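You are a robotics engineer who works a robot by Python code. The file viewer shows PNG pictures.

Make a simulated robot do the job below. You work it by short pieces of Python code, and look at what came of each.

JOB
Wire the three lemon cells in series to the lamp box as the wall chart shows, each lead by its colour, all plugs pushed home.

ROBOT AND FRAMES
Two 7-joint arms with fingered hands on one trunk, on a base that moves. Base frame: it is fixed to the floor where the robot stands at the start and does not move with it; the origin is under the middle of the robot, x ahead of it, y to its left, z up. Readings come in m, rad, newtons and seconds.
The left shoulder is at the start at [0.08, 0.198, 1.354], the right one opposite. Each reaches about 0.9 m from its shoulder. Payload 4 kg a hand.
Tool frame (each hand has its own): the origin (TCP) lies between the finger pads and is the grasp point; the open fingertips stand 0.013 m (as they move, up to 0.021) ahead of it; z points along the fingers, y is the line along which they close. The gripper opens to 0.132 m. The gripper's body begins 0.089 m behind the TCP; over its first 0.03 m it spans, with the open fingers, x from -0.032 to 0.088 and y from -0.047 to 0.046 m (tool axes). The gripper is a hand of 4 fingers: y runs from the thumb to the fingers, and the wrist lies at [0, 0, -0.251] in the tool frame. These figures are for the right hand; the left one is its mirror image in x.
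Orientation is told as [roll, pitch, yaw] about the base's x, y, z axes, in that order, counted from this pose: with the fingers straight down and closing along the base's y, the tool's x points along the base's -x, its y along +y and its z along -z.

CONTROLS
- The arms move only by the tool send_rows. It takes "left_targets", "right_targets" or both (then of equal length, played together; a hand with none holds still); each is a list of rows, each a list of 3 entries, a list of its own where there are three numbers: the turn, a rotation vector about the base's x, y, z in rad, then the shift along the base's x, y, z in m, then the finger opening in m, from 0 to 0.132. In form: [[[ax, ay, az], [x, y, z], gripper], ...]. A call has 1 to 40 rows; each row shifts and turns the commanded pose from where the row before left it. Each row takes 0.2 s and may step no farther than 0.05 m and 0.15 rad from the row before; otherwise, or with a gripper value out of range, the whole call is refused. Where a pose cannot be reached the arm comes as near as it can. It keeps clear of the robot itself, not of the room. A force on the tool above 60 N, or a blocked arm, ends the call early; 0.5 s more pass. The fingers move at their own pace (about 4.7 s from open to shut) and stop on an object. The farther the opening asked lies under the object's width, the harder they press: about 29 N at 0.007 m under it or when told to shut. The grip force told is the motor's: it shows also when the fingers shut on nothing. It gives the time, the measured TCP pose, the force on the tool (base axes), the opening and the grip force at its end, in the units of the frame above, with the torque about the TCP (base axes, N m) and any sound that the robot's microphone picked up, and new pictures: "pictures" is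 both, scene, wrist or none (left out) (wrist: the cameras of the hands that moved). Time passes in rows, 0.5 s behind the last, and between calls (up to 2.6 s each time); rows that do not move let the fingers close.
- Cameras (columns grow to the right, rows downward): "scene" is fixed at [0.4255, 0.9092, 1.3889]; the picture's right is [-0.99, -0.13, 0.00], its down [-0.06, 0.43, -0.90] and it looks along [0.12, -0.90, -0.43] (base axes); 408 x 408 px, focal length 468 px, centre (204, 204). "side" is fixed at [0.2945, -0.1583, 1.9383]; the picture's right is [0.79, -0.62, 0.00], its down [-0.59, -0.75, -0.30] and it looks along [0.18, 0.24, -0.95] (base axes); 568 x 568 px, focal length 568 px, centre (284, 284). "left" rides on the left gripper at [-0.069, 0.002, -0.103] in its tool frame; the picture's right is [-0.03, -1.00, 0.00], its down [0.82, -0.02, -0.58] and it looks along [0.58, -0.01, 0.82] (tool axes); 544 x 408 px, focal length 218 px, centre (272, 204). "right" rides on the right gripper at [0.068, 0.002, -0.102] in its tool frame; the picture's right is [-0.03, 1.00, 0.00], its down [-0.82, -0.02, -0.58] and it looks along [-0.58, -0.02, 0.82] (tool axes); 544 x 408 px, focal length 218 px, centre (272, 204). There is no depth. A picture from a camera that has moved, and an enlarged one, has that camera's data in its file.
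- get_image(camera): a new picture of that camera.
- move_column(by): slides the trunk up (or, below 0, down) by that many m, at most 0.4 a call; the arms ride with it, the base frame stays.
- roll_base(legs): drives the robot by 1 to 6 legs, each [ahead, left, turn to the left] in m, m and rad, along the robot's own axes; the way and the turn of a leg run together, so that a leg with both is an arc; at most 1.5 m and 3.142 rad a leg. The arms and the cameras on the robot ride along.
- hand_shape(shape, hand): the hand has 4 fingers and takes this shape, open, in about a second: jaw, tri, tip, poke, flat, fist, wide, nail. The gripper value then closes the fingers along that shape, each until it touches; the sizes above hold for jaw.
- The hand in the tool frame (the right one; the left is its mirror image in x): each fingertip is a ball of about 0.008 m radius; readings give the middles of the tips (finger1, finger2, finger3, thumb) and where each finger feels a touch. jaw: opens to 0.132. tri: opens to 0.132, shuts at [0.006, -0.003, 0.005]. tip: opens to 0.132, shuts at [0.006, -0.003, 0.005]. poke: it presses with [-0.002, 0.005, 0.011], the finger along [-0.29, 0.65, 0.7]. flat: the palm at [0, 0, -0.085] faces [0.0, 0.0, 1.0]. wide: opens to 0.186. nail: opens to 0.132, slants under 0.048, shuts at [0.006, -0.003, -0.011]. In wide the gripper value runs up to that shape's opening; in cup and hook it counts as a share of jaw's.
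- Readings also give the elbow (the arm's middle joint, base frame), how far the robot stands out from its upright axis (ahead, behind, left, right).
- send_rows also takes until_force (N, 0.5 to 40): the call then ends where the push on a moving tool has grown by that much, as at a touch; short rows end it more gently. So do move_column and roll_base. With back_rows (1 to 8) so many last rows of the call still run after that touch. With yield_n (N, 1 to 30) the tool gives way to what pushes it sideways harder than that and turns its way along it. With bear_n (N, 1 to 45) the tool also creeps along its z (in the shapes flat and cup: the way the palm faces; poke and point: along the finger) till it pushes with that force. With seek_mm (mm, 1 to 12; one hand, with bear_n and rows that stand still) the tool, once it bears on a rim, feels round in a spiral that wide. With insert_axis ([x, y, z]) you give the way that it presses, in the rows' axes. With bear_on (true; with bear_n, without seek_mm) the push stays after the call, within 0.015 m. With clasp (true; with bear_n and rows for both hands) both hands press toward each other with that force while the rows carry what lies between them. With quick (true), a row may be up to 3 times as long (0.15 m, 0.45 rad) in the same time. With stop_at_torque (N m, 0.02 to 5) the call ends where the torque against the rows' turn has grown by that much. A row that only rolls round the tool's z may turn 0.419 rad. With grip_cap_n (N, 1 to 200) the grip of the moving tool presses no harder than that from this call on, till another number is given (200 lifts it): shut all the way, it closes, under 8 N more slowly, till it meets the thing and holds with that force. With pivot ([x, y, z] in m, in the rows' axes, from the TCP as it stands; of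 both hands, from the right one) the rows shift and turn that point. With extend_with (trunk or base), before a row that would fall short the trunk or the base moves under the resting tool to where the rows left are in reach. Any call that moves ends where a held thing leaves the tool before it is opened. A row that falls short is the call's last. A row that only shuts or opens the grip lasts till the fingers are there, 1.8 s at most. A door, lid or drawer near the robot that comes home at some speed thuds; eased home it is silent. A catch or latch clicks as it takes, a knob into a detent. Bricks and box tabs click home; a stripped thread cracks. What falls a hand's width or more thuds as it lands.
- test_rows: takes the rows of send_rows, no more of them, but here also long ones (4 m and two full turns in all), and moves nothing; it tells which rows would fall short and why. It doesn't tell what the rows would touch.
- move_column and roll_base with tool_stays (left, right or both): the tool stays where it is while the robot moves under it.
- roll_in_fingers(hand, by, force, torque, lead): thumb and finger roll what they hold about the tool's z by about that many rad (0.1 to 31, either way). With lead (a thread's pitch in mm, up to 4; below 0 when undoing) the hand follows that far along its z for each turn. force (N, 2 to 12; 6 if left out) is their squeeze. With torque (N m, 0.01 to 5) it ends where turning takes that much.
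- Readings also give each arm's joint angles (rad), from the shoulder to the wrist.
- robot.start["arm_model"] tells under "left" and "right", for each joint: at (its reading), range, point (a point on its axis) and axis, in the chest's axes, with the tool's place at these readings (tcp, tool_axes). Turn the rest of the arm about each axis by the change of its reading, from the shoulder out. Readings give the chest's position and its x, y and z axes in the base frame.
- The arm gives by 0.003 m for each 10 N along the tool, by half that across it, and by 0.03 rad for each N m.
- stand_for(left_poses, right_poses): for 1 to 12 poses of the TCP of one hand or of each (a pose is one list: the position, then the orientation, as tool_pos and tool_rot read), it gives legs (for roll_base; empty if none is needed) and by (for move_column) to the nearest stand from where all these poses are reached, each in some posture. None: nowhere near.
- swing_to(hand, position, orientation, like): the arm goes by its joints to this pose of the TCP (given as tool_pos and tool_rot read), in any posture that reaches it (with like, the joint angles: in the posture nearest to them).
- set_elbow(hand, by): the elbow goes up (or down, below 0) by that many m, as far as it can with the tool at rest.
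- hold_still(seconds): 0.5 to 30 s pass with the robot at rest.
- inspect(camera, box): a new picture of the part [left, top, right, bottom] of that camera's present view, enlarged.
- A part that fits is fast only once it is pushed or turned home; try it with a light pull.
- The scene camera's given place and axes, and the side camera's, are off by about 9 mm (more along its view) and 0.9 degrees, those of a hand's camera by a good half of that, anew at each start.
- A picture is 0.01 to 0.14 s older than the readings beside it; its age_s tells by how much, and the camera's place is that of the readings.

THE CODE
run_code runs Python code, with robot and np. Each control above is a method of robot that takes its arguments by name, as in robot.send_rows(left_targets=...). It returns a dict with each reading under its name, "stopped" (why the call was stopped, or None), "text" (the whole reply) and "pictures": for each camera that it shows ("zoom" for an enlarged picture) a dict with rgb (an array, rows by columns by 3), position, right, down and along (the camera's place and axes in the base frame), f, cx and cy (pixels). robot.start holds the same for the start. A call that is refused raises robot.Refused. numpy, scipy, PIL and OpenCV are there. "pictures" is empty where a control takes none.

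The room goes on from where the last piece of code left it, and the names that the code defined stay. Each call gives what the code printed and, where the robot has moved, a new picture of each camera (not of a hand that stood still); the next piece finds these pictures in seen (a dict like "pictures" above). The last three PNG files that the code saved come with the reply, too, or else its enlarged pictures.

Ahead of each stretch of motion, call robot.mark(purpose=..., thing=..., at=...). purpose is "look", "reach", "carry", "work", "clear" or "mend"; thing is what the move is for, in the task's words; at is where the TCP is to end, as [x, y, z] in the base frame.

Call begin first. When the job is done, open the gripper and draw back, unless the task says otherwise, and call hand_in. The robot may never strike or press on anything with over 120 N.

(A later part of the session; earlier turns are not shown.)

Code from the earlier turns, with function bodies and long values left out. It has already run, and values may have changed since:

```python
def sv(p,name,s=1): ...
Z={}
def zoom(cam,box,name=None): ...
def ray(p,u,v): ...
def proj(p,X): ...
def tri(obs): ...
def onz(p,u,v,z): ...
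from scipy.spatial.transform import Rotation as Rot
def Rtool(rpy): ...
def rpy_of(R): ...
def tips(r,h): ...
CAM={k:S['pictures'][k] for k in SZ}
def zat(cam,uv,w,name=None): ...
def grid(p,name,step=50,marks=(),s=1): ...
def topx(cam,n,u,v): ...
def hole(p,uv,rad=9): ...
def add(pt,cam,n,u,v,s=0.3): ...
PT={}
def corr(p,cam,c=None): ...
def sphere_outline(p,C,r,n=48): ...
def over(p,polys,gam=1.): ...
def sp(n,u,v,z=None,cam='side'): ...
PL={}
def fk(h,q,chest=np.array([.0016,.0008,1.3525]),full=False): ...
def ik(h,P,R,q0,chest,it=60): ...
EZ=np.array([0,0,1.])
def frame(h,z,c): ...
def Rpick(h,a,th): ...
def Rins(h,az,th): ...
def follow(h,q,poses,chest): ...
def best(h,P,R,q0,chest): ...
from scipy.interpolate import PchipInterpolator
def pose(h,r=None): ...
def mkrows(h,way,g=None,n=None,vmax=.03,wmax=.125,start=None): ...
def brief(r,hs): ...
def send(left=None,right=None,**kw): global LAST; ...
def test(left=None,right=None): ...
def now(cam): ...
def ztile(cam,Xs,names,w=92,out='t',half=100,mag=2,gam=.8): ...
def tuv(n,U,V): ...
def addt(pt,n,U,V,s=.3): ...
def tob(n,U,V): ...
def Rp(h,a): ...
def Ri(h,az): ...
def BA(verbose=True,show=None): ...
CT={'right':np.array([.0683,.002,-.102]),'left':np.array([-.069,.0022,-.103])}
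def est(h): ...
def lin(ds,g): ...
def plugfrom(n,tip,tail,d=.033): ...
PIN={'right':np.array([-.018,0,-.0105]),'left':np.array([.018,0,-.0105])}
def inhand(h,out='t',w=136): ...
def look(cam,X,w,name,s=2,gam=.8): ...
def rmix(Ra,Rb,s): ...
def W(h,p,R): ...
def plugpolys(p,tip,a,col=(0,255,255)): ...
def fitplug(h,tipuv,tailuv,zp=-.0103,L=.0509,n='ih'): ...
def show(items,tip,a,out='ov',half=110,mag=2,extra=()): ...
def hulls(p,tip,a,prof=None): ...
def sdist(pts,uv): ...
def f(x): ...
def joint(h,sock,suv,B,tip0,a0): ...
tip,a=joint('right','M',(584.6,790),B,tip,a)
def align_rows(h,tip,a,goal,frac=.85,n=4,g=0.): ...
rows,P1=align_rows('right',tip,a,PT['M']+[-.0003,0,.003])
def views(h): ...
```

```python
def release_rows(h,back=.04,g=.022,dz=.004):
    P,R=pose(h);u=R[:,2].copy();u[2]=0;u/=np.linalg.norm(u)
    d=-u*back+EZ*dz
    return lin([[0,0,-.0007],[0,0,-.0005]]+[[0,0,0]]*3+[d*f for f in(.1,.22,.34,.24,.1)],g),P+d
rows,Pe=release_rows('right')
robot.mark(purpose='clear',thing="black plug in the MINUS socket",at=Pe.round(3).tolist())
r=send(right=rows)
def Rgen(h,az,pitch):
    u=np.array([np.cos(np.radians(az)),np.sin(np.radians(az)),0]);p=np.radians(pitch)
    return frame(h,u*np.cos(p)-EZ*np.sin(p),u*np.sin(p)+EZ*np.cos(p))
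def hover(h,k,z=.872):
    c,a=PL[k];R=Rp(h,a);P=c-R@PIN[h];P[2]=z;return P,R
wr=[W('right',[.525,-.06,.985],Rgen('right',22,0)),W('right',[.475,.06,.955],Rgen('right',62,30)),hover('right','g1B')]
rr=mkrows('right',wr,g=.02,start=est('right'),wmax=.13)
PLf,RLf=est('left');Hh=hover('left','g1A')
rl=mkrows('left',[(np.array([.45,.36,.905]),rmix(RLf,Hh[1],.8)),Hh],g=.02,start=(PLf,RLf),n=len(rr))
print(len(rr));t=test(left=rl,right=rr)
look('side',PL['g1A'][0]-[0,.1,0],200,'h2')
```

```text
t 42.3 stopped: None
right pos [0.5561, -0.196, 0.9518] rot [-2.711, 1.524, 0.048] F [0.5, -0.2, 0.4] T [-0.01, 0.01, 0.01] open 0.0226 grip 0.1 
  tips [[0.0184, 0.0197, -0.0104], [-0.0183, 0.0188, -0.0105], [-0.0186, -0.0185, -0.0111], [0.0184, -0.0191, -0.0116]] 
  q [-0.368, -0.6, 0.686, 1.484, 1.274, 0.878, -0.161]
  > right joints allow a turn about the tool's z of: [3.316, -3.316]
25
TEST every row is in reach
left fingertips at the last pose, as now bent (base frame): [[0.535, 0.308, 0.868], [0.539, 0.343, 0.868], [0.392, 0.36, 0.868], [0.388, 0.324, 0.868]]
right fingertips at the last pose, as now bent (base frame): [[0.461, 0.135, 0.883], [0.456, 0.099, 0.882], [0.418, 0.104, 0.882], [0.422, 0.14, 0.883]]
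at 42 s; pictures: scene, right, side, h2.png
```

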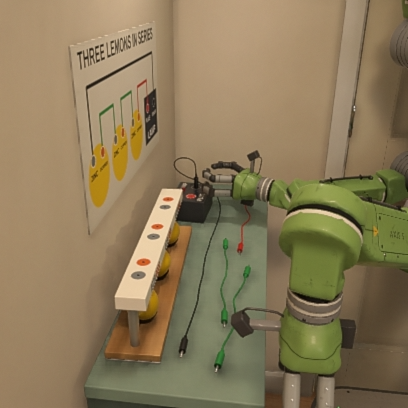

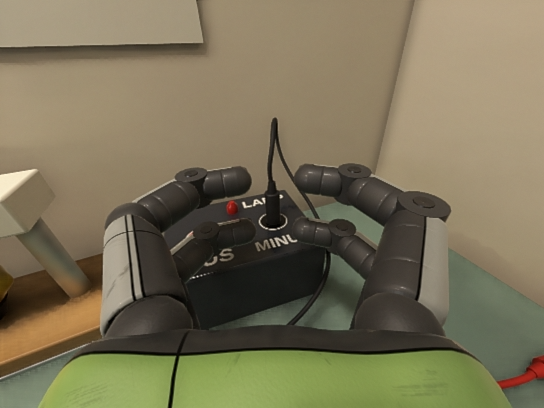

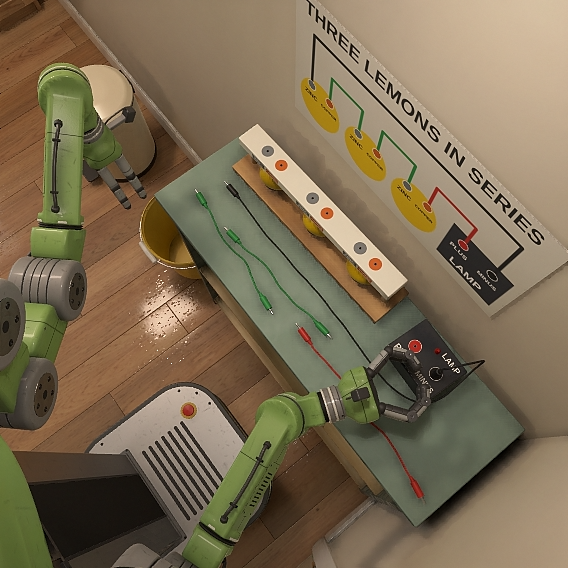

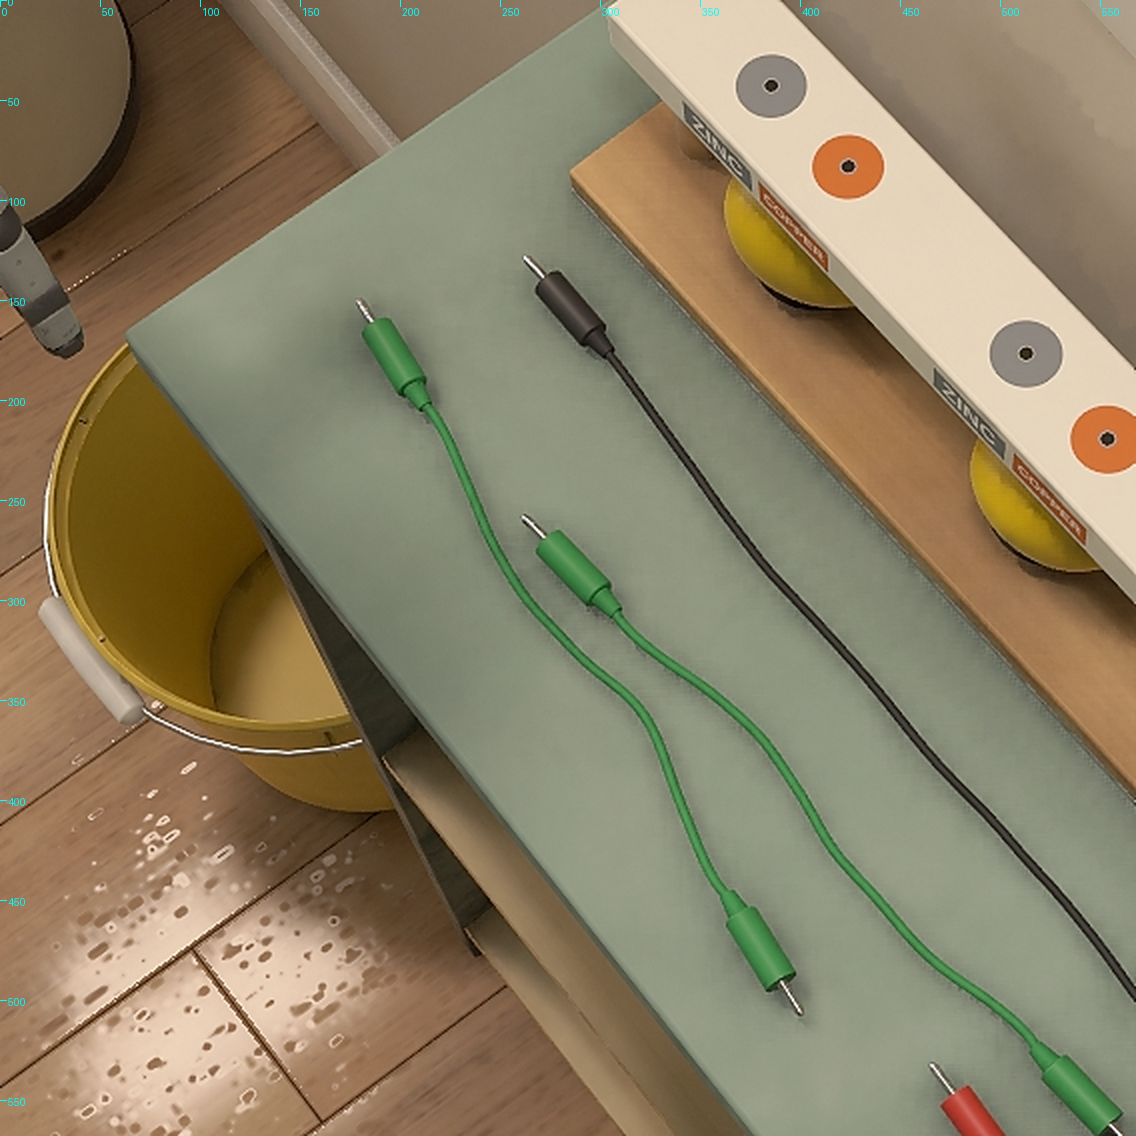

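```python
robot.mark(purpose='reach',thing="both plugs of the first green lead",at=Hh[0].round(3).tolist())
LAST=robot.hand_shape(shape='nail',hand='left')
r=send(left=rl,right=rr)
for h,k in(('left','g1A'),('right','g1B')):
    print(h,est(h)[0],hover(h,k)[0]);c,a=PL[k]
    ztile(h,[c+a*.004],['p'+h],w=136,half=170,mag=2,gam=.6,out='p'+h)
```

```text
t 49.5 stopped: None
left pos [0.4618, 0.3342, 0.874] rot [-0.002, -0.002, -1.684] F [-0.4, 1.1, 0.3] T [0.03, -0.02, 0.01] open 0.02 grip 0.0 
  tips [[-0.0176, 0.0178, -0.0116], [0.0181, 0.0181, -0.0108], [0.0182, -0.018, -0.0106], [-0.0179, -0.0184, -0.0108]] 
  q [0.342, -0.311, 1.267, 0.976, 0.99, -2.506, 0.534]
right pos [0.4384, 0.1189, 0.871] rot [0.003, 0.001, -1.693] F [0.3, 0.2, -0.2] T [0.02, 0.03, 0.02] open 0.019 grip 0.0 
  tips [[0.0181, 0.0177, -0.0113], [-0.0175, 0.0184, -0.0106], [-0.0183, -0.0181, -0.0114], [0.0178, -0.0182, -0.0111]] 
  q [-0.724, -0.014, 1.344, 0.415, 0.752, -2.162, 1.6]
  > left joints allow a turn about the tool's z of: [3.84, -2.618]
  > right joints allow a turn about the tool's z of: [1.396, -5.061]
left [0.462  0.3337 0.8739] [0.4645 0.3342 0.872 ]
right [0.4383 0.1199 0.8707] [0.4383 0.1209 0.872 ]
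at 50 s; pictures: scene, right, left, side, pleft.png, pright.png
```

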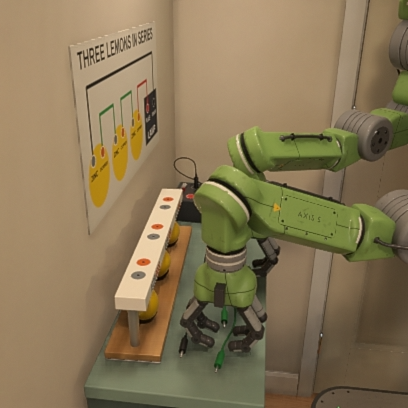

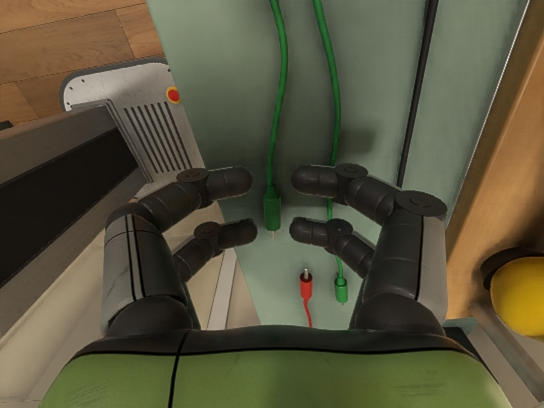

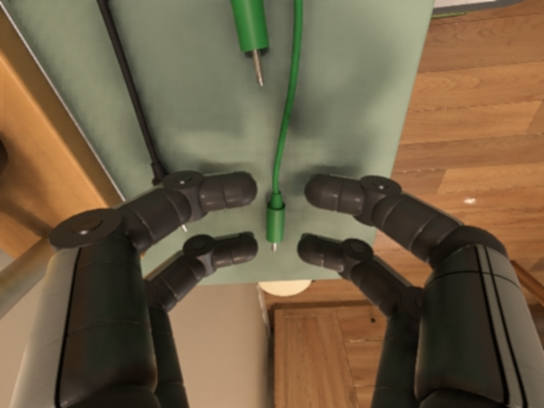

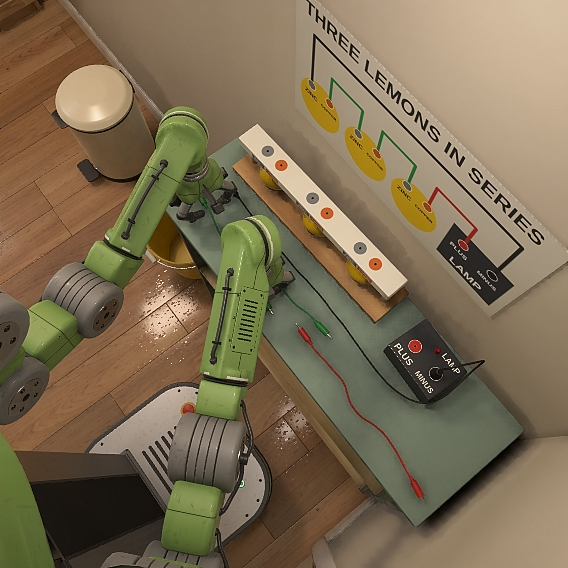

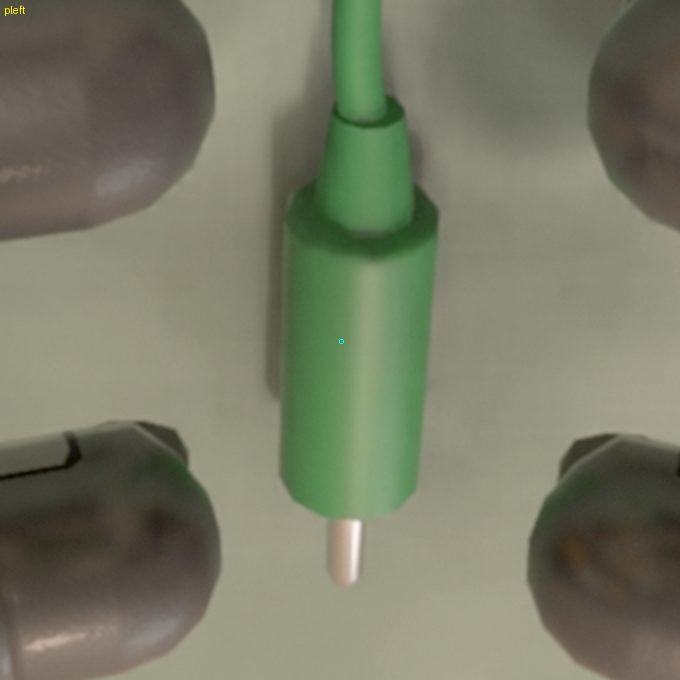

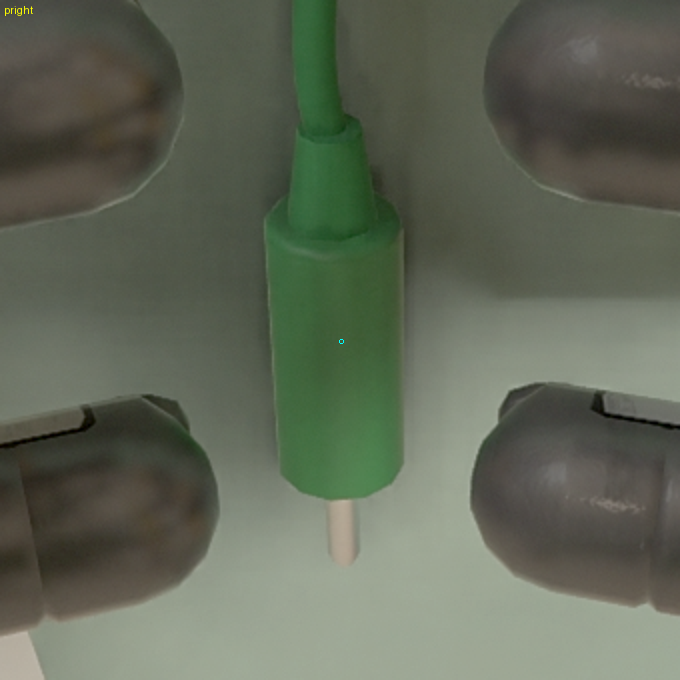

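```python
def down_rows(h,n,tipuv,tailuv,zend=.8492,g=.02):
    c,a=plugfrom(n,tipuv,tailuv);P,R=est(h);Pc=Z[n]['position']-R@CT[h]
    R1=Rp(h,a);P1=c-R1@PIN[h];d=P1-Pc;d[2]=zend-P[2];rv=Rot.from_matrix(R1@R.T).as_rotvec()
    print(h,'d',d,'rv',rv)
    fl=[.45,.45,.1,0,0,0];fz=[.1,.2,.25,.22,.15,.08]
    return [[(rv*l).tolist(),[d[0]*l,d[1]*l,d[2]*z],g] for l,z in zip(fl,fz)]
rl=down_rows('left','pleft',(345,585),(368,111));rr=down_rows('right','pright',(343,563),(329,128))
r=send(left=rl,right=rr,until_force=4)
st=lin([[0,0,0]]*3,.02)
r=send(left=st,right=st,bear_n=3)
```

```text
len 0.0510 pinch [0.4653 0.352  0.8573] ang 83.4
left d [ 0.0009  0.001  -0.0247] rv [ 0.0018 -0.0022 -0.0012]
len 0.0507 pinch [0.4358 0.1039 0.8573] ang -97.0
right d [-0.0003  0.0009 -0.0215] rv [-0.0006  0.0031  0.0008]
t 51.3 stopped: None
left pos [0.4642, 0.3331, 0.8491] rot [0.001, -0.001, -1.685] F [-0.1, -0.4, -0.3] T [-0.01, 0.03, -0.04] open 0.02 grip 0.0 
  tips [[-0.0176, 0.0178, -0.0116], [0.0181, 0.0181, -0.0108], [0.0182, -0.018, -0.0106], [-0.0179, -0.0184, -0.0108]] 
  q [0.342, -0.295, 1.178, 1.007, 0.923, -2.414, 0.466]
right pos [0.4395, 0.1201, 0.8505] rot [0.003, 0.001, -1.693] F [-0.7, -0.2, 0.6] T [-0.01, 0.04, 0.03] open 0.019 grip 0.0 
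  tips [[0.0181, 0.0177, -0.0113], [-0.0175, 0.0184, -0.0106], [-0.0183, -0.0181, -0.0114], [0.0178, -0.0182, -0.0111]] 
  q [-0.728, -0.01, 1.29, 0.426, 0.716, -2.101, 1.567]
  > left joints allow a turn about the tool's z of: [3.84, -2.618]
  > right joints allow a turn about the tool's z of: [1.571, -4.887]
t 52.1 stopped: None
left pos [0.4641, 0.3345, 0.8476] rot [0.003, -0.001, -1.685] F [-1.1, 0.1, 3.3] T [0.01, 0.06, 0.0] open 0.0203 grip 0.1 
  tips [[-0.0176, 0.0178, -0.0116], [0.0181, 0.0181, -0.0108], [0.0182, -0.018, -0.0106], [-0.0179, -0.0184, -0.0108]] 
  q [0.344, -0.291, 1.169, 1.009, 0.916, -2.405, 0.457]
right pos [0.4384, 0.1212, 0.8473] rot [0.003, 0.001, -1.693] F [0.0, -0.1, 1.6] T [0.02, -0.01, 0.03] open 0.019 grip 0.0 
  tips [[0.0181, 0.0177, -0.0113], [-0.0175, 0.0184, -0.0106], [-0.0183, -0.0181, -0.0114], [0.0178, -0.0182, -0.0111]] 
  q [-0.728, -0.005, 1.278, 0.426, 0.71, -2.089, 1.56]
  > left_mean force: [-0.53, 0.1, 0.8]
  > left_touch: [-, -, [0.0186, -0.0184, -0.0029], [-0.018, -0.017, -0.0031]]
  > right_mean force: [-0.15, -0.04, 0.23]
  > right_touch: [-, [-0.0191, 0.0172, -0.0031], -, [0.019, -0.0154, -0.003]]
  > left joints allow a turn about the tool's z of: [3.84, -2.793]
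  > right joints allow a turn about the tool's z of: [1.571, -4.887]
at 52 s; pictures: scene, right, left, side
```

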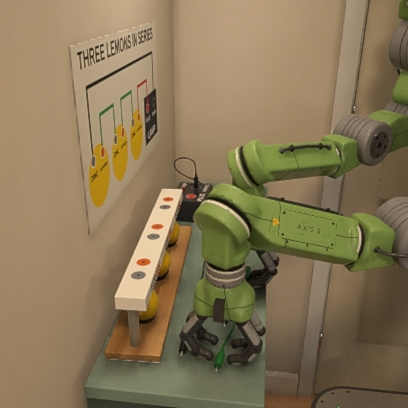

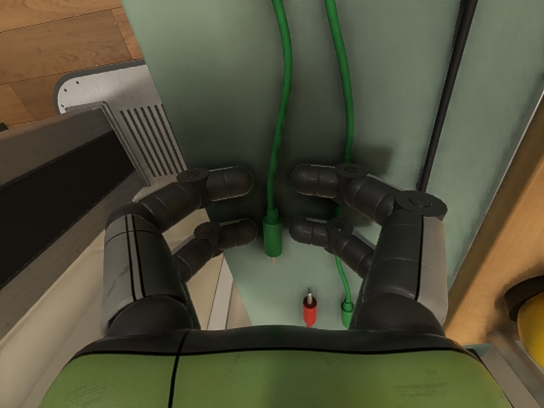

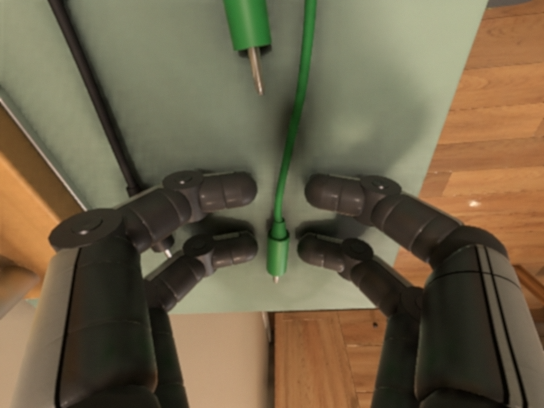

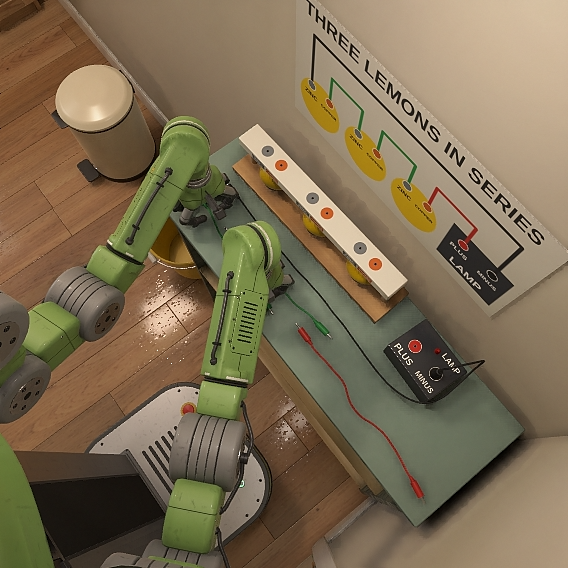

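```python
st=lin([[0,0,0]]*3,0.)
r=send(left=st,right=st,bear_n=3,grip_cap_n=5)
def pinch(h):
    P,R=est(h);return P+R@PIN[h]
def both(out='t'):
    ims=[]
    for h in('left','right'):
        P,R=est(h);p=zat(h,proj(corr(CAM[h],h),P+R@PIN[h]),136);ims.append((255*(p['rgb']/255.)**.6).astype(np.uint8))
    sv(np.hstack(ims),out+'.png')
both()
def azof(h):
    R=pose(h)[1];c=R[:,0]*(1 if h=='right' else -1);return np.degrees(np.arctan2(c[1],c[0]))
def timed(h,ts,ps,azs,pits,n,g=0.):
    P,R=est(h);p0=P+R@PIN[h]
    k=3;v=np.minimum(1,np.minimum(np.arange(1,n+1),np.arange(n,0,-1))/k);s=np.clip(np.concatenate([[0],np.cumsum(v)])/v.sum(),0,1)
    Pi=PchipInterpolator(ts,np.array([p0]+list(ps)))(s);A=PchipInterpolator(ts,azs)(s);Pt=PchipInterpolator(ts,pits)(s)
    E=Rot.from_matrix(R@Rgen(h,azs[0],pits[0]).T).as_rotvec()
    Rs=[Rot.from_rotvec(E*(1-x)).as_matrix()@Rgen(h,a_,p_) for a_,p_,x in zip(A,Pt,s)];T=[p-R_@PIN[h] for p,R_ in zip(Pi,Rs)]
    rows=[[Rot.from_matrix(Rs[i+1]@Rs[i].T).as_rotvec().tolist(),(T[i+1]-T[i]).tolist(),g] for i in range(n)]
    print(h,'max rot %.3f max step %.3f'%(max(np.linalg.norm(x[0]) for x in rows),max(np.linalg.norm(x[1]) for x in rows)))
    return rows,np.array(T),Rs
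ts=[0,.13,.45,.75,1];n=24
rl,TLp,RLp=timed('left',ts,[[.466,.347,.888],[.495,.315,.965],[.56,.282,1.018],PT['C1']+EZ*.046],[azof('left'),azof('left'),-80,-52,-30],[90,88,52,18,-2],n)
rr,TRp,RRp=timed('right',ts,[[.438,.108,.888],[.485,.135,.965],[.56,.16,1.018],PT['Z2']+EZ*.046],[azof('right'),azof('right'),74,53,35],[90,88,52,18,-2],n)
print([round(float(np.linalg.norm((a_+Ra@[-.018,0,-.005])-(b_+Rb@[.018,0,-.005]))),3) for a_,Ra,b_,Rb in zip(TLp,RLp,TRp,RRp)])
t=test(left=rl,right=rr)
```

```text
t 54.1 stopped: None
left pos [0.4652, 0.3348, 0.8471] rot [0.003, -0.001, -1.685] F [0.6, 0.0, 2.0] T [-0.07, -0.01, 0.01] open 0.0037 grip 4.2 
  tips [[-0.0189, 0.0057, -0.0111], [0.0171, 0.0116, -0.0122], [0.0184, -0.012, -0.0117], [-0.0175, -0.0068, -0.0112]] 
  q [0.344, -0.293, 1.171, 1.009, 0.918, -2.405, 0.459]
right pos [0.4383, 0.1211, 0.8471] rot [-0.005, 0.0, -1.692] F [0.9, 0.8, 1.8] T [0.08, 0.0, 0.0] open 0.0033 grip 5.3 
  tips [[0.0182, 0.0068, -0.0113], [-0.0177, 0.0124, -0.0119], [-0.0182, -0.0121, -0.0124], [0.0177, -0.0072, -0.0106]] 
  q [-0.724, 0.003, 1.276, 0.415, 0.717, -2.094, 1.562]
  > left_mean force: [0.65, 0.56, 2.82]
  > left_touch: [[-0.0183, 0.0053, -0.0024], [0.0188, 0.0061, -0.0106], [0.0185, -0.0058, -0.0108], [-0.0178, -0.0081, -0.0035]]
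  > right_mean force: [0.48, -0.41, 1.97]
  > right_touch: [[0.0191, 0.0061, -0.0031], [-0.018, 0.0067, -0.0114], [-0.0183, -0.006, -0.0113], [0.0187, -0.0072, -0.0032]]
  > left joints allow a turn about the tool's z of: [3.84, -2.618]
  > right joints allow a turn about the tool's z of: [1.571, -4.887]
left max rot 0.125 max step 0.017
right max rot 0.116 max step 0.018
[0.179, 0.178, 0.176, 0.172, 0.168, 0.161, 0.154, 0.145, 0.137, 0.13, 0.123, 0.118, 0.113, 0.109, 0.105, 0.102, 0.099, 0.097, 0.095, 0.093, 0.091, 0.089, 0.087, 0.086, 0.085]
TEST every row is in reach
left fingertips at the last pose, as now bent (base frame): [[0.61, 0.272, 1.05], [0.613, 0.277, 1.014], [0.601, 0.256, 1.014], [0.603, 0.26, 1.05]]
right fingertips at the last pose, as now bent (base frame): [[0.614, 0.169, 1.05], [0.617, 0.165, 1.014], [0.604, 0.184, 1.014], [0.606, 0.181, 1.05]]
at 54 s; pictures: scene, right, left, side, t.png
```

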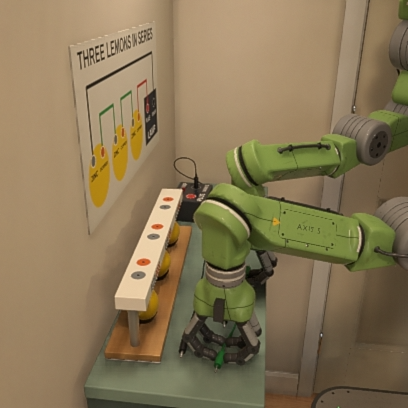

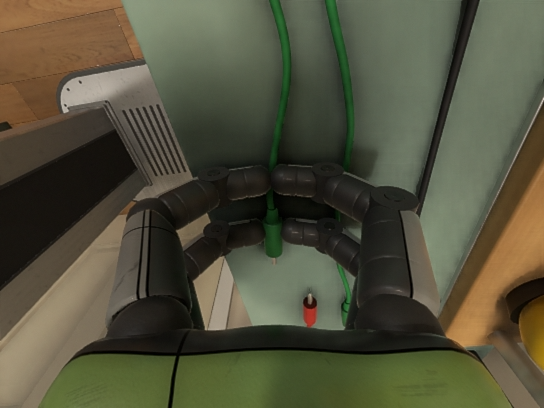

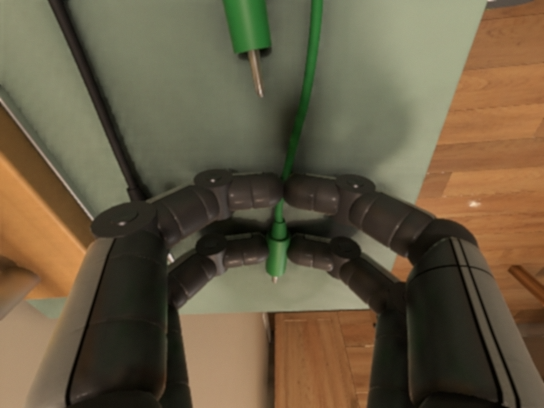

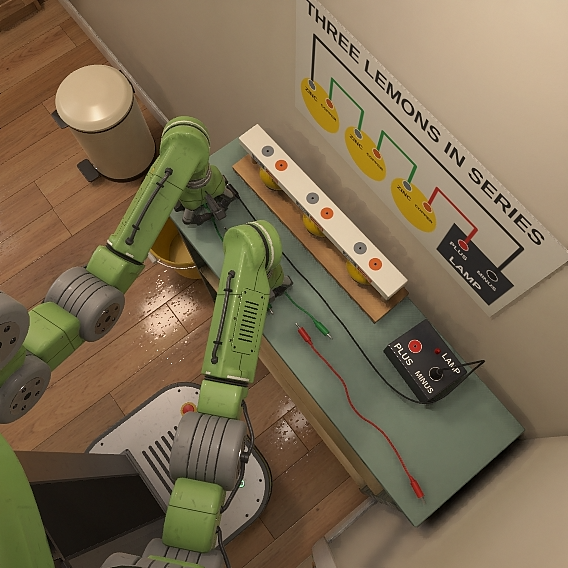

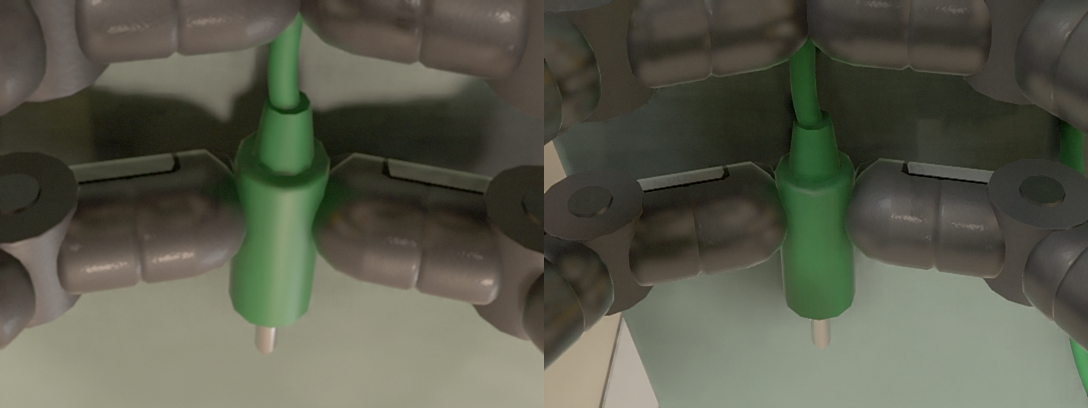

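```python
def handpts(h,op=0.,plug=True):
    s=1 if h=='right' else -1;pts=[]
    ch=np.array([[.0125+op,-.012],[.034+op,-.016],[.052+op*.8,-.046],[.028,-.088]])
    for x in(-.018,.018):
        for sy in(-1,1):
            for i in range(3):
                for t in np.linspace(0,1,5):
                    y,z=ch[i]*(1-t)+ch[i+1]*t;pts.append([x,sy*y,z,.0085 if i==0 else .0098])
    for z in(-.104,-.125):
        for x in(-.019,0,.019):
            for y in(-.032,0,.032): pts.append([x,y,z,.015])
    pts+=[[s*.077,0,-.115,.02],[s*.05,0,-.125,.008],[-s*.043,0,-.125,.012],[-s*.043,0,-.14,.012],[0,0,-.17,.04],[0,0,-.21,.05],[0,0,-.251,.055]]
    if plug: pts+=[[-s*.0485,0,-.0105,.002],[-s*.031,0,-.0105,.0065]]
    return np.array(pts)
def box(c,half,ang): return (np.array(c),np.array(half),Rot.from_euler('z',np.radians(ang)).as_matrix())
BOX={'bar':box([.612,.156,.9585],[.0235,.208,.0115],2.2),'board':box([.612,.156,.859],[.045,.22,.008],2.2),'lamp':box([.594,-.177,.881],[.044,.061,.0305],-4.2),'table':box([.53,.022,.83],[.135,.41,.021],0),'wall':box([.78,0,1],[.1,1,1],0),'wallR':box([.4,-.56,1],[1,.1,1],0)}
for i,(k1,k2) in enumerate([('Z1','C1'),('Z2','C2'),('Z3','C3')]): BOX['lemon%d'%i]=box([*((PT[k1]+PT[k2])/2)[:2],.90],[.03,.042,.03],2.2)
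PLUGGED=['M']
def wp(h,P,R,**k):
    q=handpts(h,**k);return P+q[:,:3]@R.T,q[:,3]
def path_of(h,rows,start=None):
    P,R=start or est(h);out=[(P,R)]
    for rv,d,g in rows: P=P+d;R=Rot.from_rotvec(rv).as_matrix()@R;out.append((P,R))
    return out
def clear(h,rows,skip=0,**k):
    res={}
    for i,(P,R) in enumerate(path_of(h,rows)):
        if i<skip: continue
        X,rad=wp(h,P,R,**k)
        for n,(c,hf,Q) in BOX.items():
            d=(np.linalg.norm(np.maximum(np.abs((X-c)@Q)-hf,0),axis=1)-rad).min()
            if d<res.get(n,(9,))[0]: res[n]=(round(float(d),4),i)
        for n in PLUGGED:
            D=X-PT[n];D[:,2]-=np.clip(D[:,2],0,.06);d=(np.linalg.norm(D,axis=1)-rad-.0061).min()
            if d<res.get(n,(9,))[0]: res[n]=(round(float(d),4),i)
    print(h,'clear',{n:v for n,v in res.items() if v[0]<.04});return min(v[0] for v in res.values())
def mutual(rl,rr,**k):
    o=[]
    for (P,R),(Q,T) in zip(path_of('left',rl),path_of('right',rr)):
        A,ra=wp('left',P,R,**k);B_,rb=wp('right',Q,T,**k);o.append((np.linalg.norm(A[:,None]-B_[None],axis=2)-ra[:,None]-rb[None]).min())
    print('mutual',np.round(o,3));return min(o)
ok=min(clear('left',rl,3),clear('right',rr,3),mutual(rl,rr))>.008
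if ok:
    robot.mark(purpose='carry',thing="first green lead to lemon 1's COPPER and lemon 2's ZINC",at=TLp[-1].round(3).tolist())
    r=send(left=rl,right=rr);views('left')
```

```text
left clear {'bar': (0.0132, 24), 'table': (0.0208, 3)}
right clear {'bar': (0.0132, 24), 'table': (0.0208, 3)}
mutual [0.021 0.02  0.019 0.019 0.018 0.022 0.031 0.045 0.063 0.083 0.103 0.096 0.089 0.082 0.075 0.068 0.061 0.055 0.049 0.043 0.037 0.031 0.026 0.021 0.019]
t 59.3 stopped: None
left pos [0.6163, 0.2618, 1.0323] rot [-2.988, -1.537, 2.465] F [0.4, 0.5, -0.2] T [0.02, -0.03, 0.04] open 0.0033 grip 5.2 
  tips [[-0.0189, 0.0057, -0.0111], [0.0171, 0.0116, -0.0122], [0.0184, -0.012, -0.0117], [-0.0175, -0.0068, -0.0112]] 
  q [0.534, -0.552, 1.414, 0.731, 1.943, -1.244, 0.356]
right pos [0.6195, 0.18, 1.0325] rot [3.081, 1.536, 0.552] F [-0.5, -0.8, -0.1] T [0.01, 0.03, -0.01] open 0.0031 grip 5.2 
  tips [[0.0182, 0.0068, -0.0113], [-0.0177, 0.0124, -0.0119], [-0.0182, -0.0121, -0.0124], [0.0177, -0.0072, -0.0106]] 
  q [-0.613, -0.353, 1.304, 0.648, 0.368, 0.009, 1.196]
  > left_touch: [-, [0.0184, 0.0063, -0.0114], [0.0181, -0.0057, -0.0101], -]
  > right_touch: [-, [-0.0189, 0.0058, -0.0112], [-0.0177, -0.0059, -0.0103], -]
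  > left joints allow a turn about the tool's z of: [3.665, -2.793]
  > right joints allow a turn about the tool's z of: [4.189, -6.283]
at 60 s; pictures: scene, right, left, side, t.png, h1.png, h2.png
```

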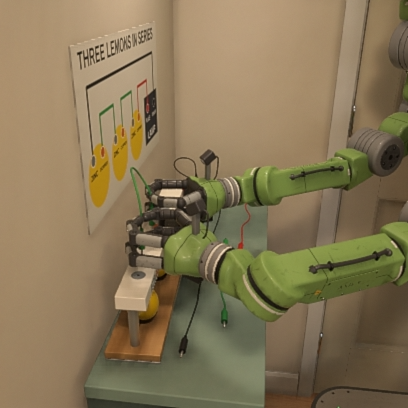

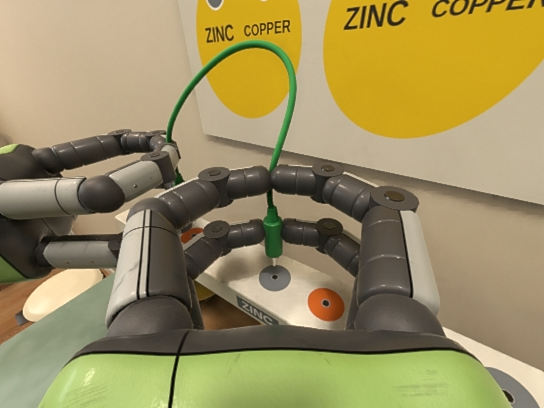

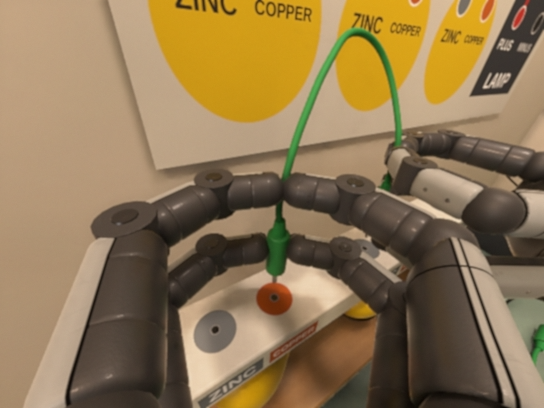

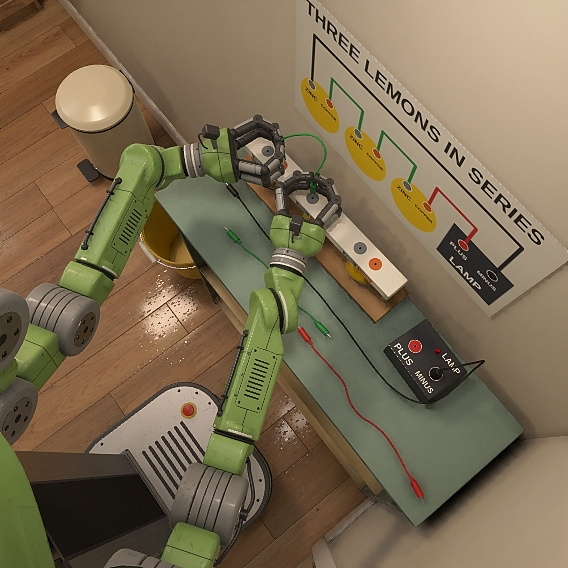

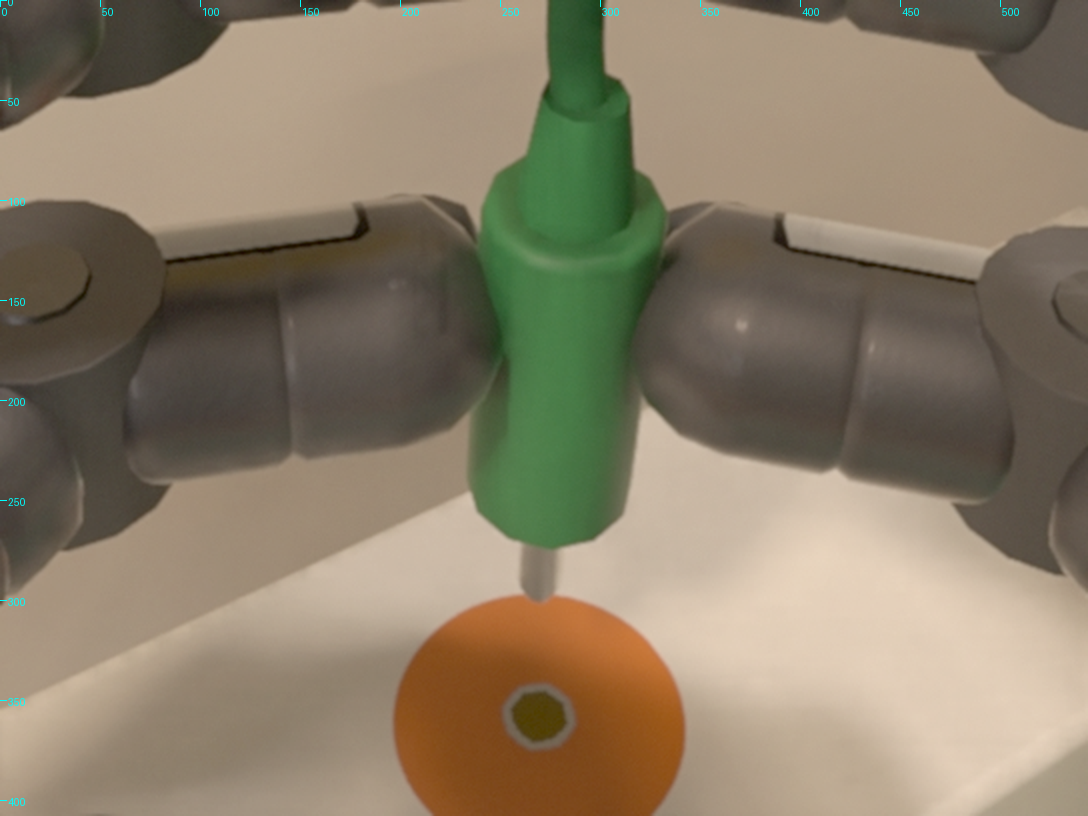

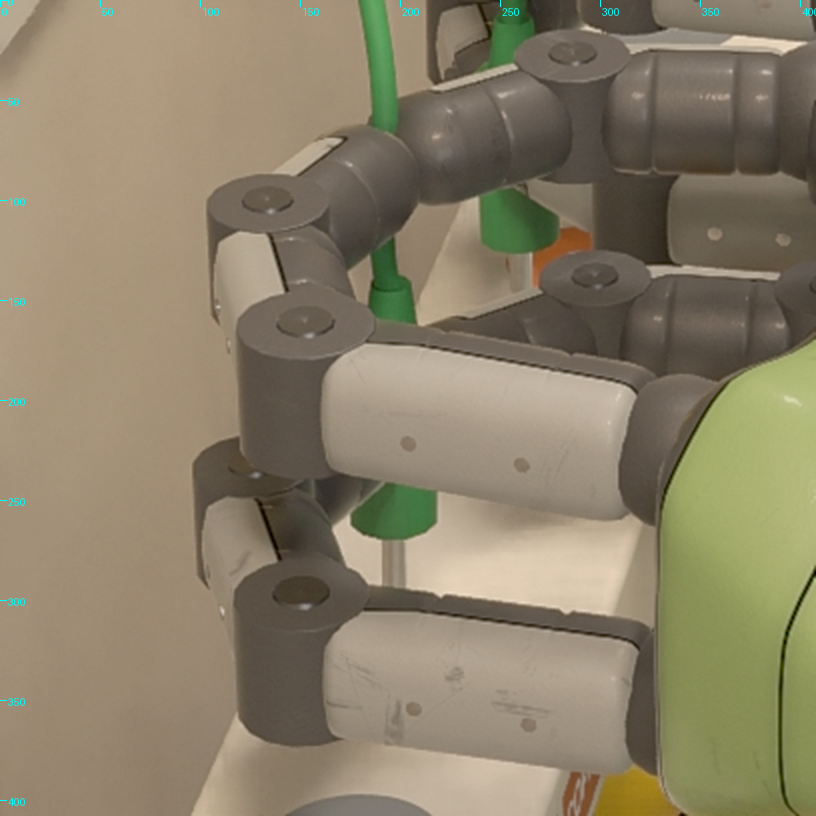

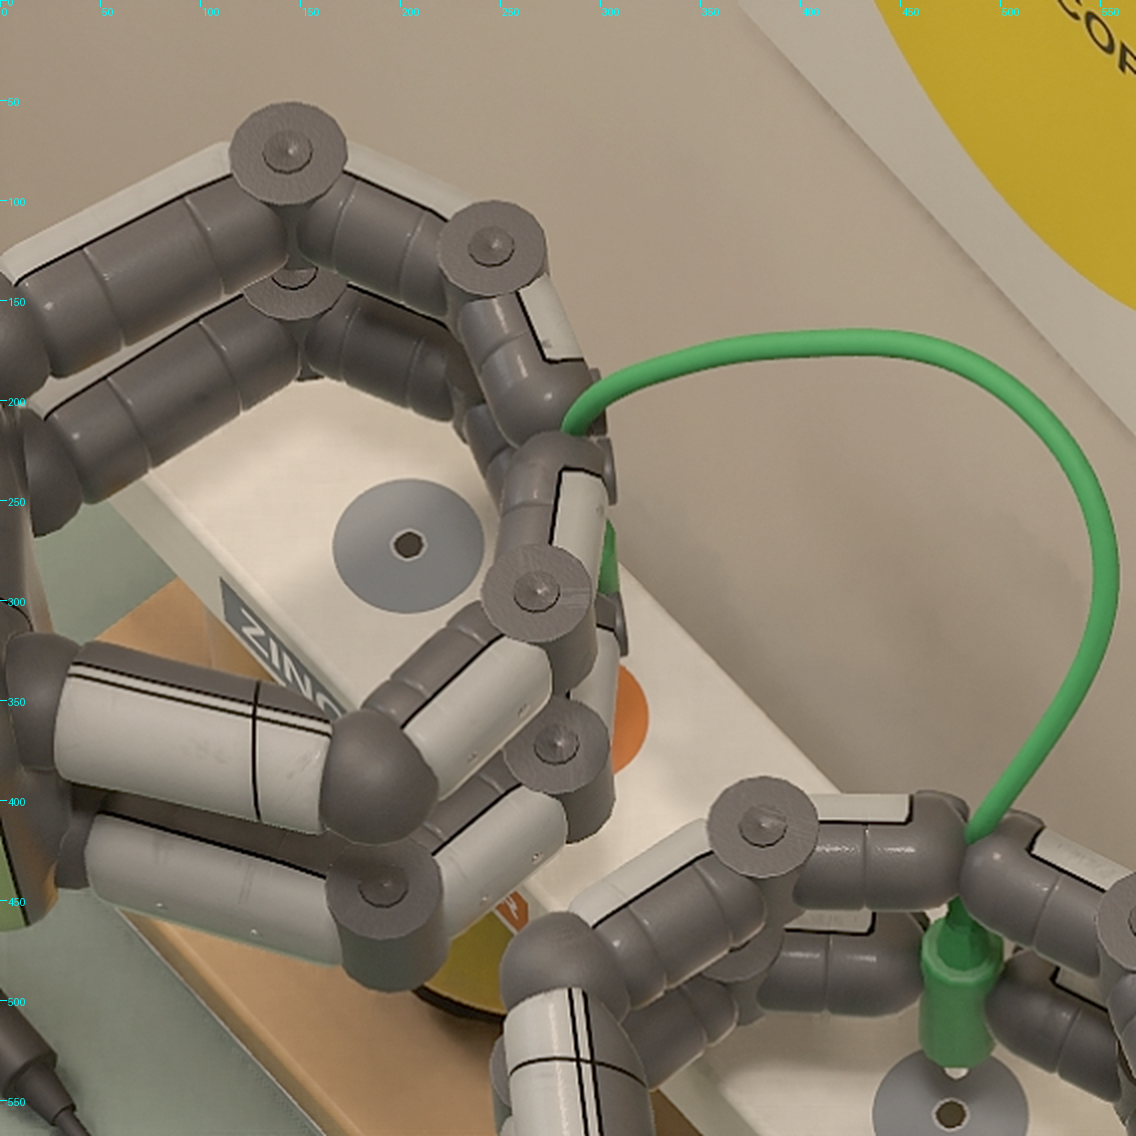

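```python
tipL,aL=fitplug('left',(269,299),(292.5,49),L=.0504)
B=[('ih',0,538,602),('ih',0,521,560),('ih',0,559,560),('ih',1,481,215),('ih',1,667,222),('ih',1,468,475),('ih',1,628,490),('ih',1,548,547),('ih',1,497,175),('ih',1,652,183),('ih',2,542,97),('ih',2,629,98),('ih',2,612,76),('ih',2,524,180),('ih',2,635,185),
('h1',0,383,560),('h1',0,405.5,560),('h1',1,351,518),('h1',1,437,515),('h1',1,394,540),('h1',2,371,286),('h1',2,410,286),('h1',2,416,322),('h2',1,619,570)]
tipL,aL=joint('left','C1',(539,716.5),B,tipL,aL)
views('right')
```

```text
tool tip [ 0.051   0.0006 -0.0105] tail [ 0.0006 -0.0006 -0.0102] axis [ 0.9997  0.0248 -0.0059] | world tip [0.6082 0.2646 0.9816] axis [ 0.0336  0.0032 -0.9994]
res [ 0.2 -1.3 -1.7  0.9  0.  -0.5 -0.9 -0.3  0.3  0.4 -0.3 -0.9 -0.6 -0.8  1.4 -0.7 -0.3 -1.1 -0.4 -0.6 -0.5 -0.9 -0.3  0.2 -0.3  0.   0.8  0.8  1.3  0.7]
to socket [-0.0024  0.0007 -0.0129] +- [0.0001 0.0002 0.0002] axis [ 0.0366  0.0064 -0.9993] +- [0.0035 0.0033] off [0.001  0.001  0.0016] tool tip [ 0.0516  0.0007 -0.0094] axis [ 0.9996  0.0289 -0.0049]
at 60 s; pictures: t.png, h1.png, h2.png
```

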